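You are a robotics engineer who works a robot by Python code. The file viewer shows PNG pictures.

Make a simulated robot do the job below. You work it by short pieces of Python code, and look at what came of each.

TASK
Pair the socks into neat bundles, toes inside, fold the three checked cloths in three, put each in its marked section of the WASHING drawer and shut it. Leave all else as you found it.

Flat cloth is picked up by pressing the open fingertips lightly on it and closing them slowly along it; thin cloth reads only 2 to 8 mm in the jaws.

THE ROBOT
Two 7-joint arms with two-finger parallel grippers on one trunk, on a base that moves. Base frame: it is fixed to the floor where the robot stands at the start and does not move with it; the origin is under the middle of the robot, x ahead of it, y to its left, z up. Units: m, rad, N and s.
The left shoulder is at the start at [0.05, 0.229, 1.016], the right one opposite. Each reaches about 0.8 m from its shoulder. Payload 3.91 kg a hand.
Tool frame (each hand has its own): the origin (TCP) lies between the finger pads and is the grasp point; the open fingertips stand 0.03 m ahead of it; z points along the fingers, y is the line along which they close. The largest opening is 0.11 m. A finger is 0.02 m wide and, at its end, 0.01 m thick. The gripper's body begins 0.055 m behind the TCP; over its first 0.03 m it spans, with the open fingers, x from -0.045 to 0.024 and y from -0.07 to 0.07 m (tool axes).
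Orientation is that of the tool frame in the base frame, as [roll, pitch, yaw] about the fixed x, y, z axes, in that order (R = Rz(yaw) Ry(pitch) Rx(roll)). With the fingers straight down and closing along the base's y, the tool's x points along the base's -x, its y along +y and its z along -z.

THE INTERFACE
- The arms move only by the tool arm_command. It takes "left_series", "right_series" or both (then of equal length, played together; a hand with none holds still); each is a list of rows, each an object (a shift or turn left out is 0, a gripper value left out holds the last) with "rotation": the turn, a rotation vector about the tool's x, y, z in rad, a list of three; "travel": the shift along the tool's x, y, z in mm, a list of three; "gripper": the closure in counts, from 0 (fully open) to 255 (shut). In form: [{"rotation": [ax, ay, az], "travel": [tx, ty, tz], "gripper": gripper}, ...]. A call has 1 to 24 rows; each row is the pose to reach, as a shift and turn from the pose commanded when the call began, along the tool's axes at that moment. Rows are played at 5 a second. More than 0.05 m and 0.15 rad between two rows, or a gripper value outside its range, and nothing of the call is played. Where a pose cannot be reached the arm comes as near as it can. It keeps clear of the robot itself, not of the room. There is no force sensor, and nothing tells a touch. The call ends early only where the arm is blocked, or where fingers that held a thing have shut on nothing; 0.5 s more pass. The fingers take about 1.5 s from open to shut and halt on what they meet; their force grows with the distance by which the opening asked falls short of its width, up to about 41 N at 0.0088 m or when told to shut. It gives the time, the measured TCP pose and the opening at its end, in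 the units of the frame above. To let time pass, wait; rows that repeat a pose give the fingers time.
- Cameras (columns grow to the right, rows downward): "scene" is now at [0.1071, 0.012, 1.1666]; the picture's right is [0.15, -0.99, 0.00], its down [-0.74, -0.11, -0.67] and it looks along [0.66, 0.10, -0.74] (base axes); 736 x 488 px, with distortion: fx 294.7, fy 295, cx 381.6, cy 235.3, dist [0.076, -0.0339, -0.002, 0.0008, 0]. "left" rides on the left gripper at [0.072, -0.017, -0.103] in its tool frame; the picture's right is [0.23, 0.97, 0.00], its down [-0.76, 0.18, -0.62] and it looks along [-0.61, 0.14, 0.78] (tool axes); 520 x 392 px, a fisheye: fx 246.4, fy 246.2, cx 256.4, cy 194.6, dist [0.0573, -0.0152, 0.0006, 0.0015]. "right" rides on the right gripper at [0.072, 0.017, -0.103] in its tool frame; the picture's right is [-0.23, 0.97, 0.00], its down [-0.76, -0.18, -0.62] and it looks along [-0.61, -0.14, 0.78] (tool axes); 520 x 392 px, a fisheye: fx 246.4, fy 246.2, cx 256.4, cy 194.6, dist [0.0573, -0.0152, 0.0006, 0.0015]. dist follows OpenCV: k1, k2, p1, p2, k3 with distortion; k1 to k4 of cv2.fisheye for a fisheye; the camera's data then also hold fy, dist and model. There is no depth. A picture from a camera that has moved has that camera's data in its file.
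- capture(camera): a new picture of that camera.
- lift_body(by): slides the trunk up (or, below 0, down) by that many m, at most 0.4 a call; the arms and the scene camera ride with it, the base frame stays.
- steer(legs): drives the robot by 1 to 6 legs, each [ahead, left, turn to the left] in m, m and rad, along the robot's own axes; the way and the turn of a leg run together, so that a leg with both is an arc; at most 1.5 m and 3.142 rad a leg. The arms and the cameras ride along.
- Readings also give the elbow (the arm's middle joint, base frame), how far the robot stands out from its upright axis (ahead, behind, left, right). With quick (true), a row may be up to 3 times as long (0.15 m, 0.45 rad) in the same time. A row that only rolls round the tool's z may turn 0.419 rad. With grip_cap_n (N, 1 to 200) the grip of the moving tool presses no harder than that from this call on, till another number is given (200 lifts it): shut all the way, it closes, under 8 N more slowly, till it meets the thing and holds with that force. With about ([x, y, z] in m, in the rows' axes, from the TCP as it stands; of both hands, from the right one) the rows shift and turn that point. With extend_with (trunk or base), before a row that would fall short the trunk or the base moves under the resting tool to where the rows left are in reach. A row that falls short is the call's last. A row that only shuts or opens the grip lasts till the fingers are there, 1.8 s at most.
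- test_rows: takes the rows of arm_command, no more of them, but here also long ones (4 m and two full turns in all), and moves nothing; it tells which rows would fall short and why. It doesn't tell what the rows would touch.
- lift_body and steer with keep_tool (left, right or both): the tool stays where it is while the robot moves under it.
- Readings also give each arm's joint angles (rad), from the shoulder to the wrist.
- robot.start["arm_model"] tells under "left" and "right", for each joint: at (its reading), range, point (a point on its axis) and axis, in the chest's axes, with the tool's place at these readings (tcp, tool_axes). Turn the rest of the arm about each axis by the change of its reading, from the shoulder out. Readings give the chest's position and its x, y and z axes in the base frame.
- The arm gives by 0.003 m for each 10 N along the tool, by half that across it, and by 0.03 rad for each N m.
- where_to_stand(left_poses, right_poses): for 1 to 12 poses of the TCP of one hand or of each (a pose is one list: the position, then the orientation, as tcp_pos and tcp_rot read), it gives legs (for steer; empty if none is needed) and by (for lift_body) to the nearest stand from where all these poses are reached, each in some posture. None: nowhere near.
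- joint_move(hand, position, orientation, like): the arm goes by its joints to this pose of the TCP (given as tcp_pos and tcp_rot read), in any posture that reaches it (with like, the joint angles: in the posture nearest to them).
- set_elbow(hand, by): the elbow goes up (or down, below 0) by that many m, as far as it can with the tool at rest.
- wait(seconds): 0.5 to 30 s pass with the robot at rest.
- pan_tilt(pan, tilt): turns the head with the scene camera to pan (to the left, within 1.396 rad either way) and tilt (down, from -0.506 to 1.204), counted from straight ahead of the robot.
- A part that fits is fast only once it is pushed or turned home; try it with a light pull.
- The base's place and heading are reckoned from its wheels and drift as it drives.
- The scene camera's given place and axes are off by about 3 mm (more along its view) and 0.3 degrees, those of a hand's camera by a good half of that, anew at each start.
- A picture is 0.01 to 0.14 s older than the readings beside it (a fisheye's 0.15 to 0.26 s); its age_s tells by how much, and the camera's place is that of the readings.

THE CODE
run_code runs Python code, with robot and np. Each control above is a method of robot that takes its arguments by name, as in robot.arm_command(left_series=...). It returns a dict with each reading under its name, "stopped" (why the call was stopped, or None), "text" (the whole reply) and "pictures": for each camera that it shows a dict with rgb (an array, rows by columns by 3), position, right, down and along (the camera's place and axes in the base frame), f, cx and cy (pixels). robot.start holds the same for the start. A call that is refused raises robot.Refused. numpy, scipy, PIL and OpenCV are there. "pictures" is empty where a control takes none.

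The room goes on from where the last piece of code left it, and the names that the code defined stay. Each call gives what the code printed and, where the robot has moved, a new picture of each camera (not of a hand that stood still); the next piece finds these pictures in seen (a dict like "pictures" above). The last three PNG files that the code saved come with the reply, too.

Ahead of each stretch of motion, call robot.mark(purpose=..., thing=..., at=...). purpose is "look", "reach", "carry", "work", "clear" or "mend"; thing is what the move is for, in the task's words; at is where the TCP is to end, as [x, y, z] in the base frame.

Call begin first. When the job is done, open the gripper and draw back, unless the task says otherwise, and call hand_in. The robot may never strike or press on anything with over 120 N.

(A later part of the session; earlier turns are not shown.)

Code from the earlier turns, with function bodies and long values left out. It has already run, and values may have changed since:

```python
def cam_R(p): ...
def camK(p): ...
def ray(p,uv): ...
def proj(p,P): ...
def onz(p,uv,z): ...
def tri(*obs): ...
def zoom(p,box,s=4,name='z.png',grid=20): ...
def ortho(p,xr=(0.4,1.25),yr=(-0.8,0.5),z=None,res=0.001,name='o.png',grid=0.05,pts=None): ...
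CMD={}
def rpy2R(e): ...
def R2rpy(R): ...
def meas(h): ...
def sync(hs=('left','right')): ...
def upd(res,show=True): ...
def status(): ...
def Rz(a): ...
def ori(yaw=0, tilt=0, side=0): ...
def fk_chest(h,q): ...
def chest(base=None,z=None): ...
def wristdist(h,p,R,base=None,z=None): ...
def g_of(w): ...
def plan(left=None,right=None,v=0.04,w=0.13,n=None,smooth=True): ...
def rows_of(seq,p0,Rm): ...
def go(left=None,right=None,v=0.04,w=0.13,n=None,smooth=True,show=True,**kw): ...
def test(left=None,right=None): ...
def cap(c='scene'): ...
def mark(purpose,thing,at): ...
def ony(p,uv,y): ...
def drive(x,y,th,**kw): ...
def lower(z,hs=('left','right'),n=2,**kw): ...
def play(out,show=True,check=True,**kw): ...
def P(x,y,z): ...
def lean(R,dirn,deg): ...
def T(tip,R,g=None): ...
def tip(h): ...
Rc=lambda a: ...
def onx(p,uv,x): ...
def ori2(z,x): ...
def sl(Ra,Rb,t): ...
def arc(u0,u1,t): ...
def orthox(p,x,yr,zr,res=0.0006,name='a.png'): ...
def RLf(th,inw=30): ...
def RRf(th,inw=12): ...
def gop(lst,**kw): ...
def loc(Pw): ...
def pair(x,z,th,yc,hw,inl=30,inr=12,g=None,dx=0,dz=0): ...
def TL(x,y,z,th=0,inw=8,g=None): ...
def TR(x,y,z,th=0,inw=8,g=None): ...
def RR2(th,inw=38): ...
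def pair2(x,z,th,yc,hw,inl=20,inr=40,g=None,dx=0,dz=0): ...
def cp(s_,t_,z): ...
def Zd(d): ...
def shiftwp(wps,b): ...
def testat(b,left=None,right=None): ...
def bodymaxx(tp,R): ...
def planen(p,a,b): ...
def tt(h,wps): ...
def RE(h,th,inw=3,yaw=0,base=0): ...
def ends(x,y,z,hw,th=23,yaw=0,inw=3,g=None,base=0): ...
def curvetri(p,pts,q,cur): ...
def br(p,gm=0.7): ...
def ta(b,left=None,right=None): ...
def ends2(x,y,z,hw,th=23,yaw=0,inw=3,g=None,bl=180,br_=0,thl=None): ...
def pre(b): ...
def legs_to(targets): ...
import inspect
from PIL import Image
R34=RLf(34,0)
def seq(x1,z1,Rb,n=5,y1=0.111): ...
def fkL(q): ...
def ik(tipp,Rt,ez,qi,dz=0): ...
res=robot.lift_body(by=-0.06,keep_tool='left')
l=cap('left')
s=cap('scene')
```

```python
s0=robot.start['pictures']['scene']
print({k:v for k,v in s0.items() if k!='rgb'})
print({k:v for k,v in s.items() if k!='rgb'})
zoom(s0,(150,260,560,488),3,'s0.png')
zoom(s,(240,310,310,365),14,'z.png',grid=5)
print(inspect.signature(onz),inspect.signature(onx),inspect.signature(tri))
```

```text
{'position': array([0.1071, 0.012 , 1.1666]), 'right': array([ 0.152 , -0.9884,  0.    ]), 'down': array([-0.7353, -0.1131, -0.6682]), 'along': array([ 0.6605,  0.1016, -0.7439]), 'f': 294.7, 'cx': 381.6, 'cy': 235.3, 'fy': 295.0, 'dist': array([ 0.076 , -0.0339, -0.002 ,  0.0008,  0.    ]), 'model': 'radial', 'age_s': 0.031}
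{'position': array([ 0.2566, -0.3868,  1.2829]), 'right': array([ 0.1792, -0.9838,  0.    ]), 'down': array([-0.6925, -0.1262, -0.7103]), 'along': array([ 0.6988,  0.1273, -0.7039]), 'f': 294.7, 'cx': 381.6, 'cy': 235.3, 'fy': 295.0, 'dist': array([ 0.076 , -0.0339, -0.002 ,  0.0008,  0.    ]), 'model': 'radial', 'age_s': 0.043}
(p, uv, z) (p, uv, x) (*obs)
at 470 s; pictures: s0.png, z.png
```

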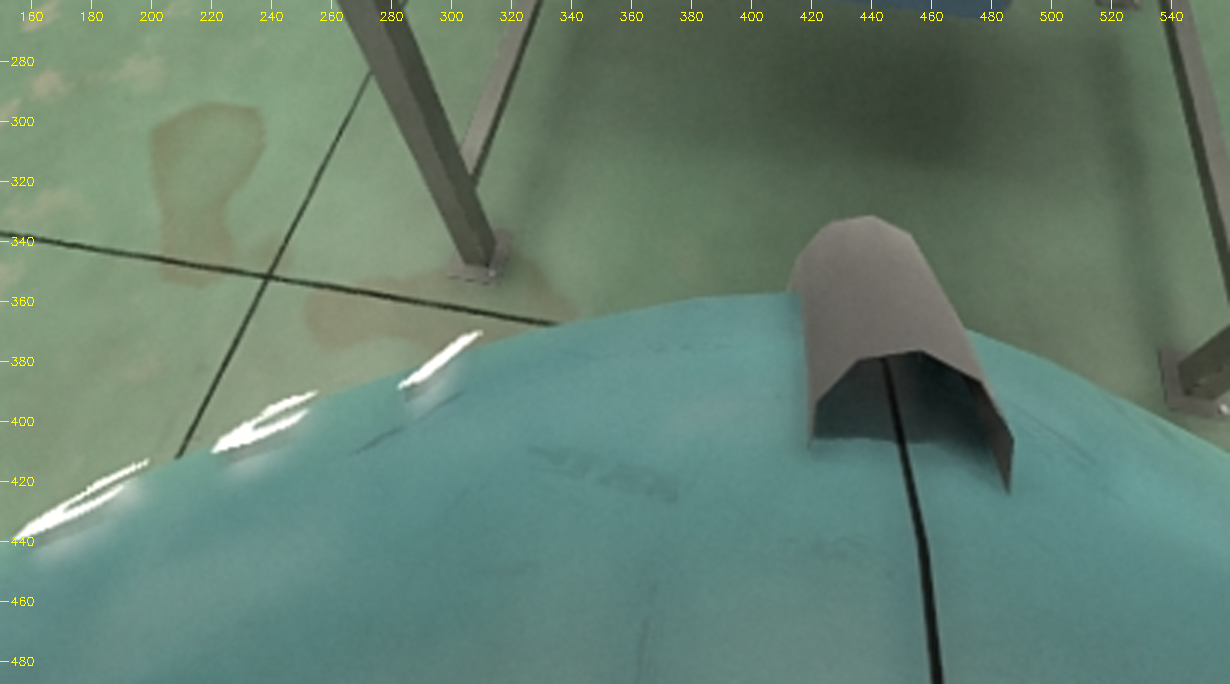

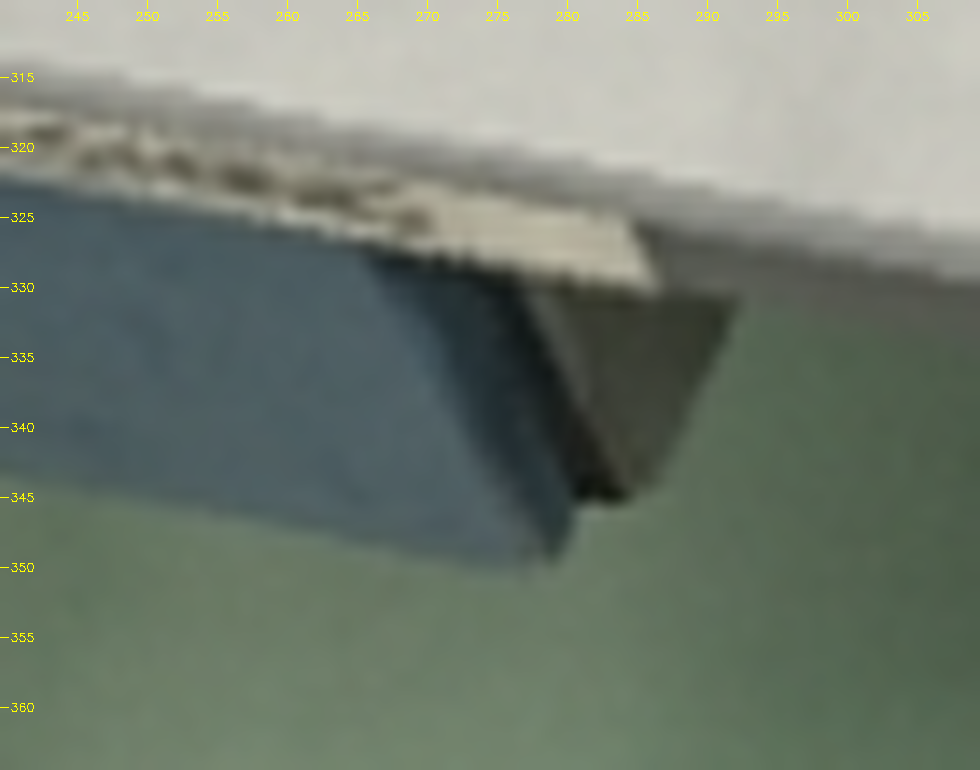

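```python
zoom(s0,(220,190,540,280),4,'s0.png',grid=10)
zoom(s0,(450,225,520,280),14,'s1.png',grid=5)
zoom(s,(110,290,210,355),10,'z.png',grid=5)
```

```text
at 470 s; pictures: s0.png, s1.png, z.png
```

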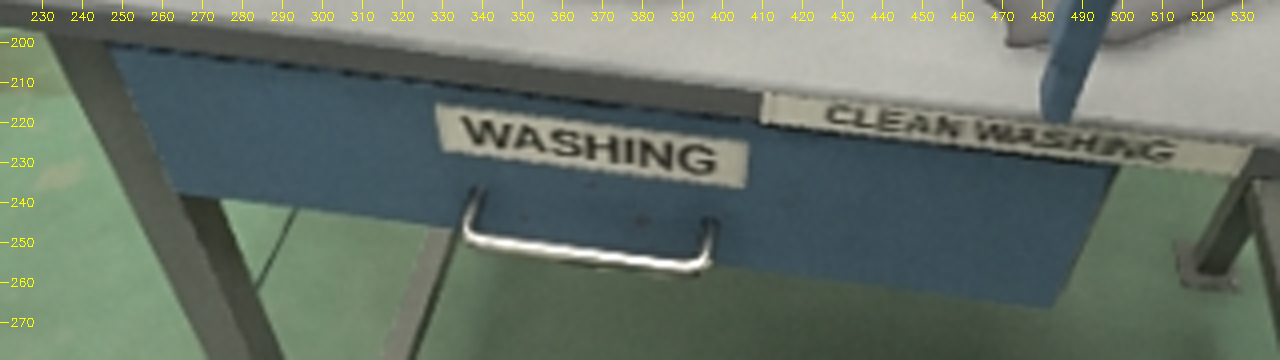

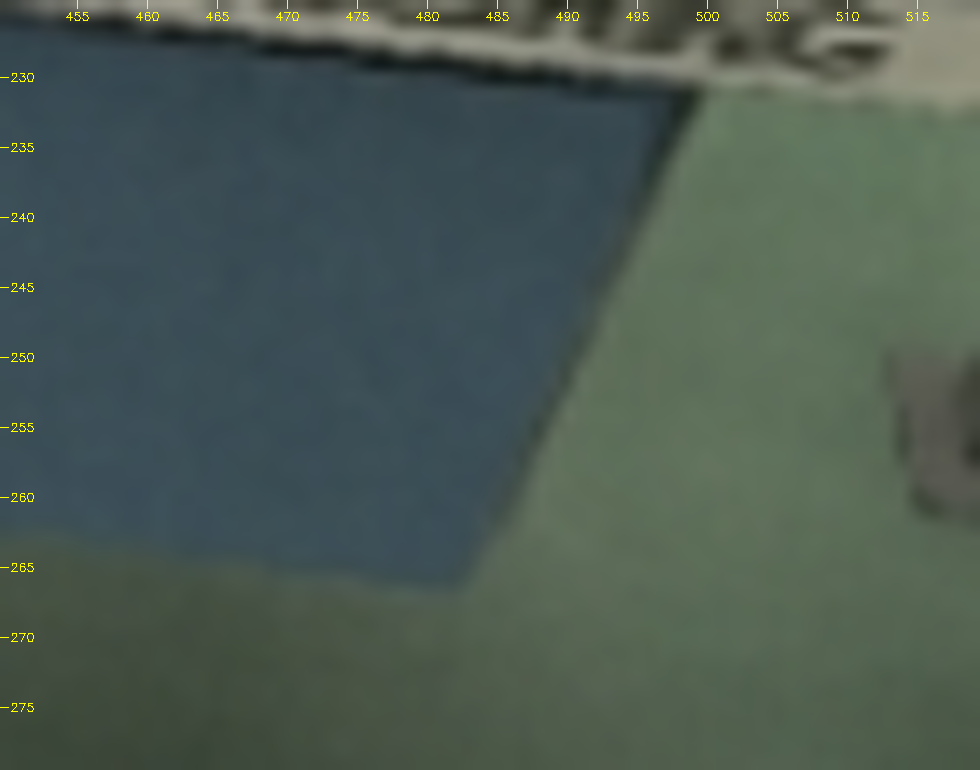

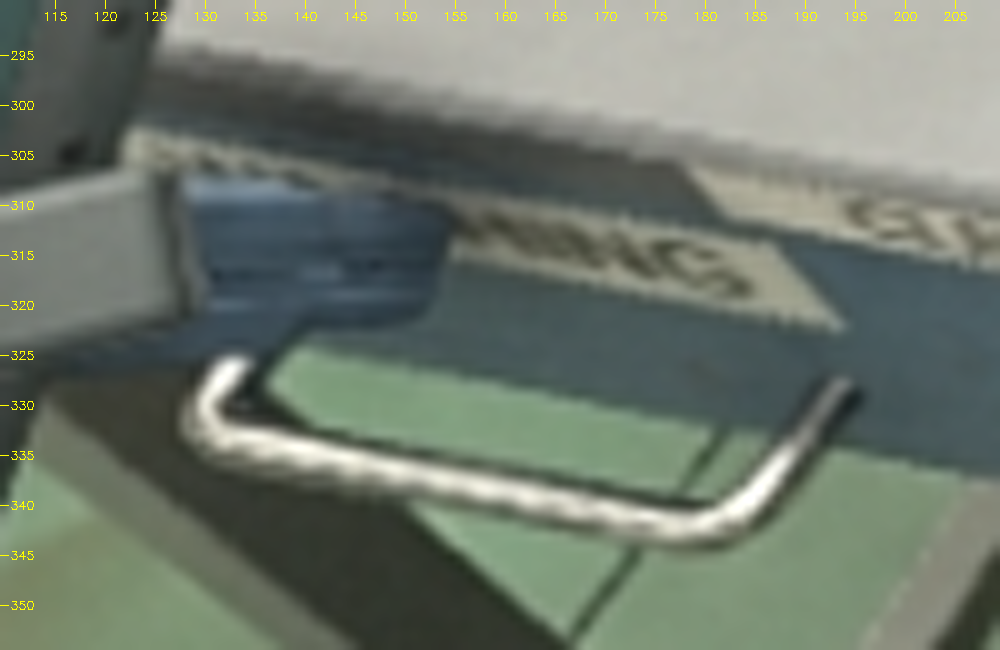

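```python
A={'CWbl':((409.7,220.3),(181.5,311.8)),'CWtl':((409.7,212.5),(177.5,306)),'CWbr':((530,233.5),(286.5,330.7)),'CWtr':((533,226),(284.3,324.8))}
B={'Wtr':((406.5,224.8),(187,314)),'Wbr':((406.2,236.5),(194,322.5)),'corner':((482.7,266.7),(277.5,350.5)),'post':((397,244.5),(194,328.3))}
for k,(a,b) in A.items():
    P=onx(s0,a,0.478); Q=onz(s,b,P[2]); print(k,np.round(P,4),np.round((Q-P)*1000,1))
for k,(a,b) in B.items():
    P=onx(s0,a,0.482); Q=onz(s,b,P[2]); print(k,np.round(P,4),np.round((Q-P)*1000,1))
```

```text
Traceback (most recent call last):
  File "code211", line 4, in <module>
    P=onx(s0,a,0.478); Q=onz(s,b,P[2]); print(k,np.round(P,4),np.round((Q-P)*1000,1))
                                 ~^^^
IndexError: index 2 is out of bounds for axis 0 with size 1
at 470 s; pictures: none, as the robot has not moved
```

```python
for D,x0 in ((A,0.478),(B,0.482)):
  for k,(a,b) in D.items():
    P=np.ravel(onx(s0,a,x0)); Q=np.ravel(onz(s,b,P[2])); print(k,np.round(P,4),np.round((Q-P)*1000,1))
```

```text
CWbl [0.478  0.0189 0.7969] [1.2 4.4 0. ]
CWtl [0.478  0.0202 0.8156] [1.9 1.6 0. ]
CWbr [ 0.478  -0.1819  0.7955] [-1.5  4.9 -0. ]
CWtr [ 0.478  -0.1801  0.8133] [0.  3.6 0. ]
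Wtr [0.482  0.0239 0.7806] [2.2 0.3 0. ]
Wbr [0.482  0.0225 0.7489] [2.1 2.8 0. ]
corner [ 0.482  -0.1335  0.6853] [0.8 4.2 0. ]
post [0.482  0.039  0.7225] [ 1.9 -1.3  0. ]
at 470 s; pictures: none, as the robot has not moved
```

```python
t0=tip('left'); Rn=CMD['left'][1]; print(t0)
wps=[T(t0+[-0.03,0,0.008],Rn,255),T([0.40,0.105,0.81],Rn,255),T([0.375,0.10,0.86],RLf(26,0),130),T([0.365,0.095,0.91],RLf(20,0),0)]
print(tt('left',wps))
mark('clear','WASHING drawer',[0.355,0.095,0.938])
go(wps,None,v=0.025)
l=cap('left'); s=cap('scene')
Image.fromarray(s['rgb']).resize((1472,976),Image.LANCZOS).save('s.png')
zoom(s,(0,260,330,400),4,'z.png')
```

```text
[0.47317827 0.1084897  0.76056723]
every row is in reach
t 473.1 stopped None base [0.1452, -0.4076, 0.177] chest z 1.1267
  left [0.3552, 0.0943, 0.9374] [-2.787, 0.002, -1.567] open 0.1099 err mm [ 0.5 -0.7 -0.8] elbow [0.1359, 0.0259, 1.3652] q [-0.01  2.5  -0.83  2.26 -0.38  0.24 -2.35]
  right [0.5265, -0.6902, 0.8998] [-3.138, 0.141, -2.962] open 0.0446 err mm [0.6 0.5 0.1] elbow [0.3101, -0.9248, 1.122] q [ 2.04  1.58 -2.19  2.34 -1.78  1.37 -2.36]
at 473 s; pictures: scene, left, s.png, z.png
```

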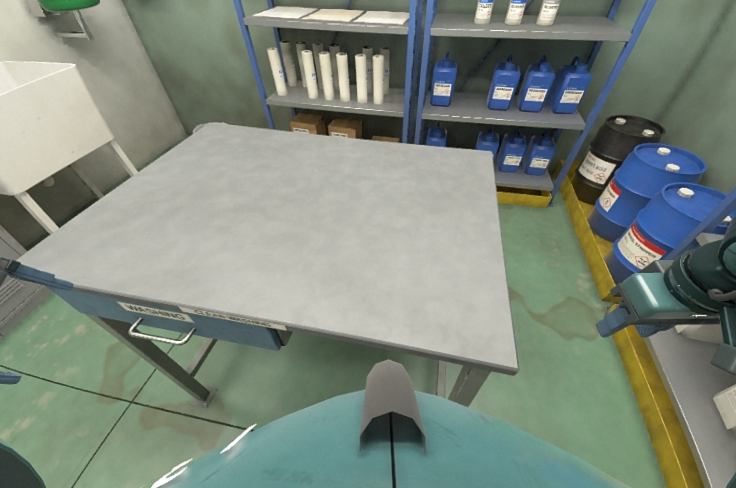

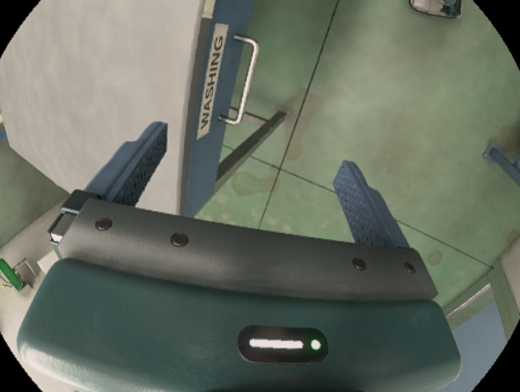

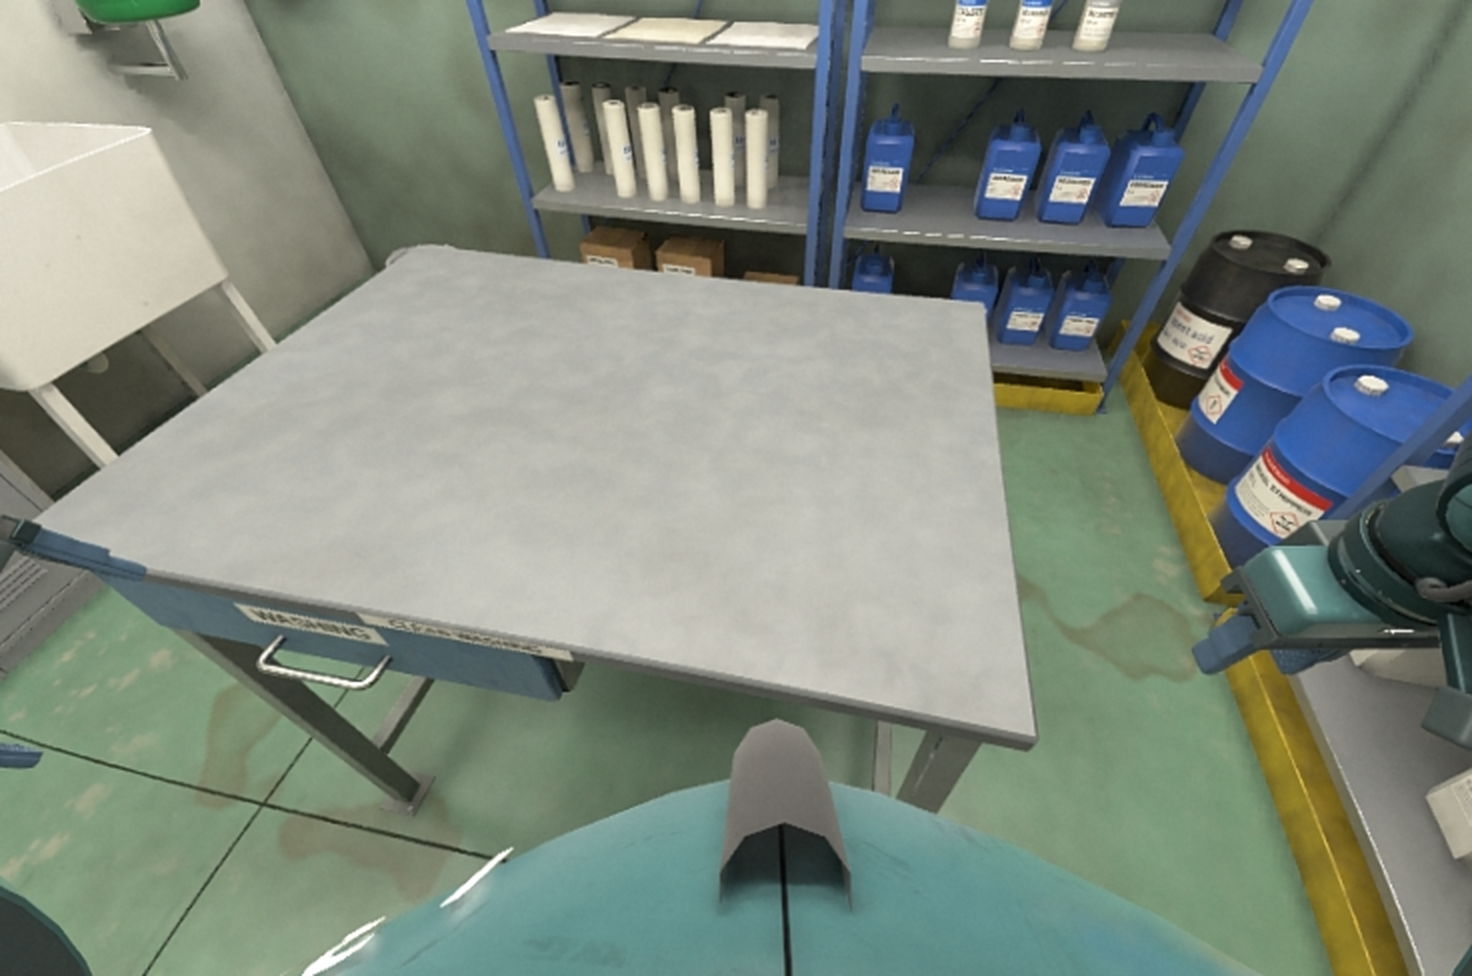

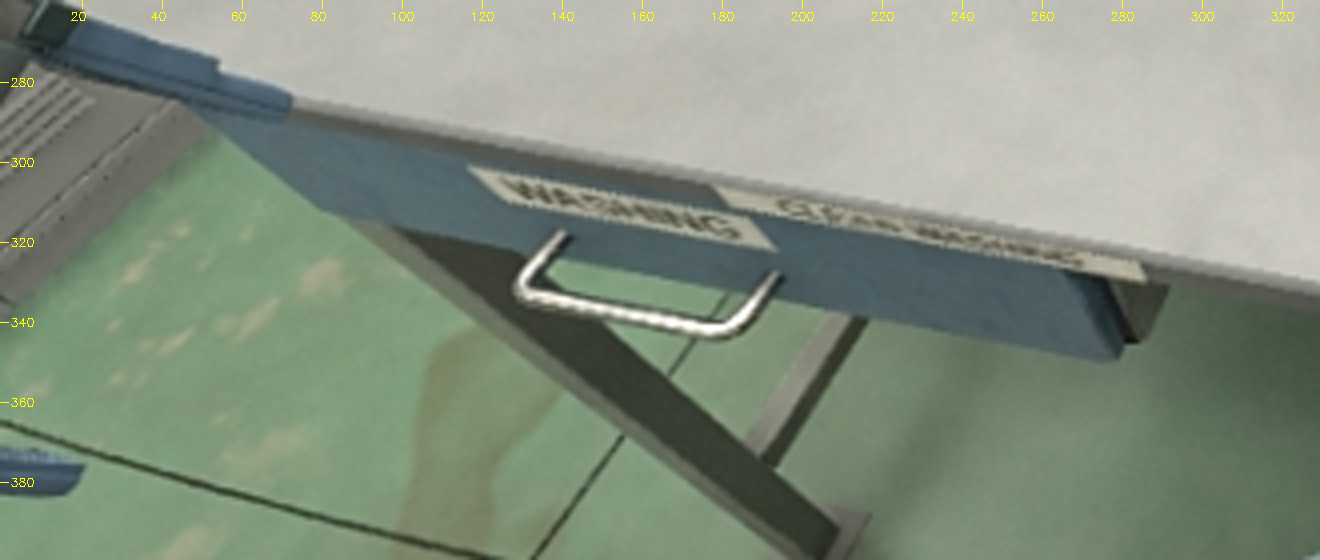

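Request:
hand_in()

```text
Handed in.
```

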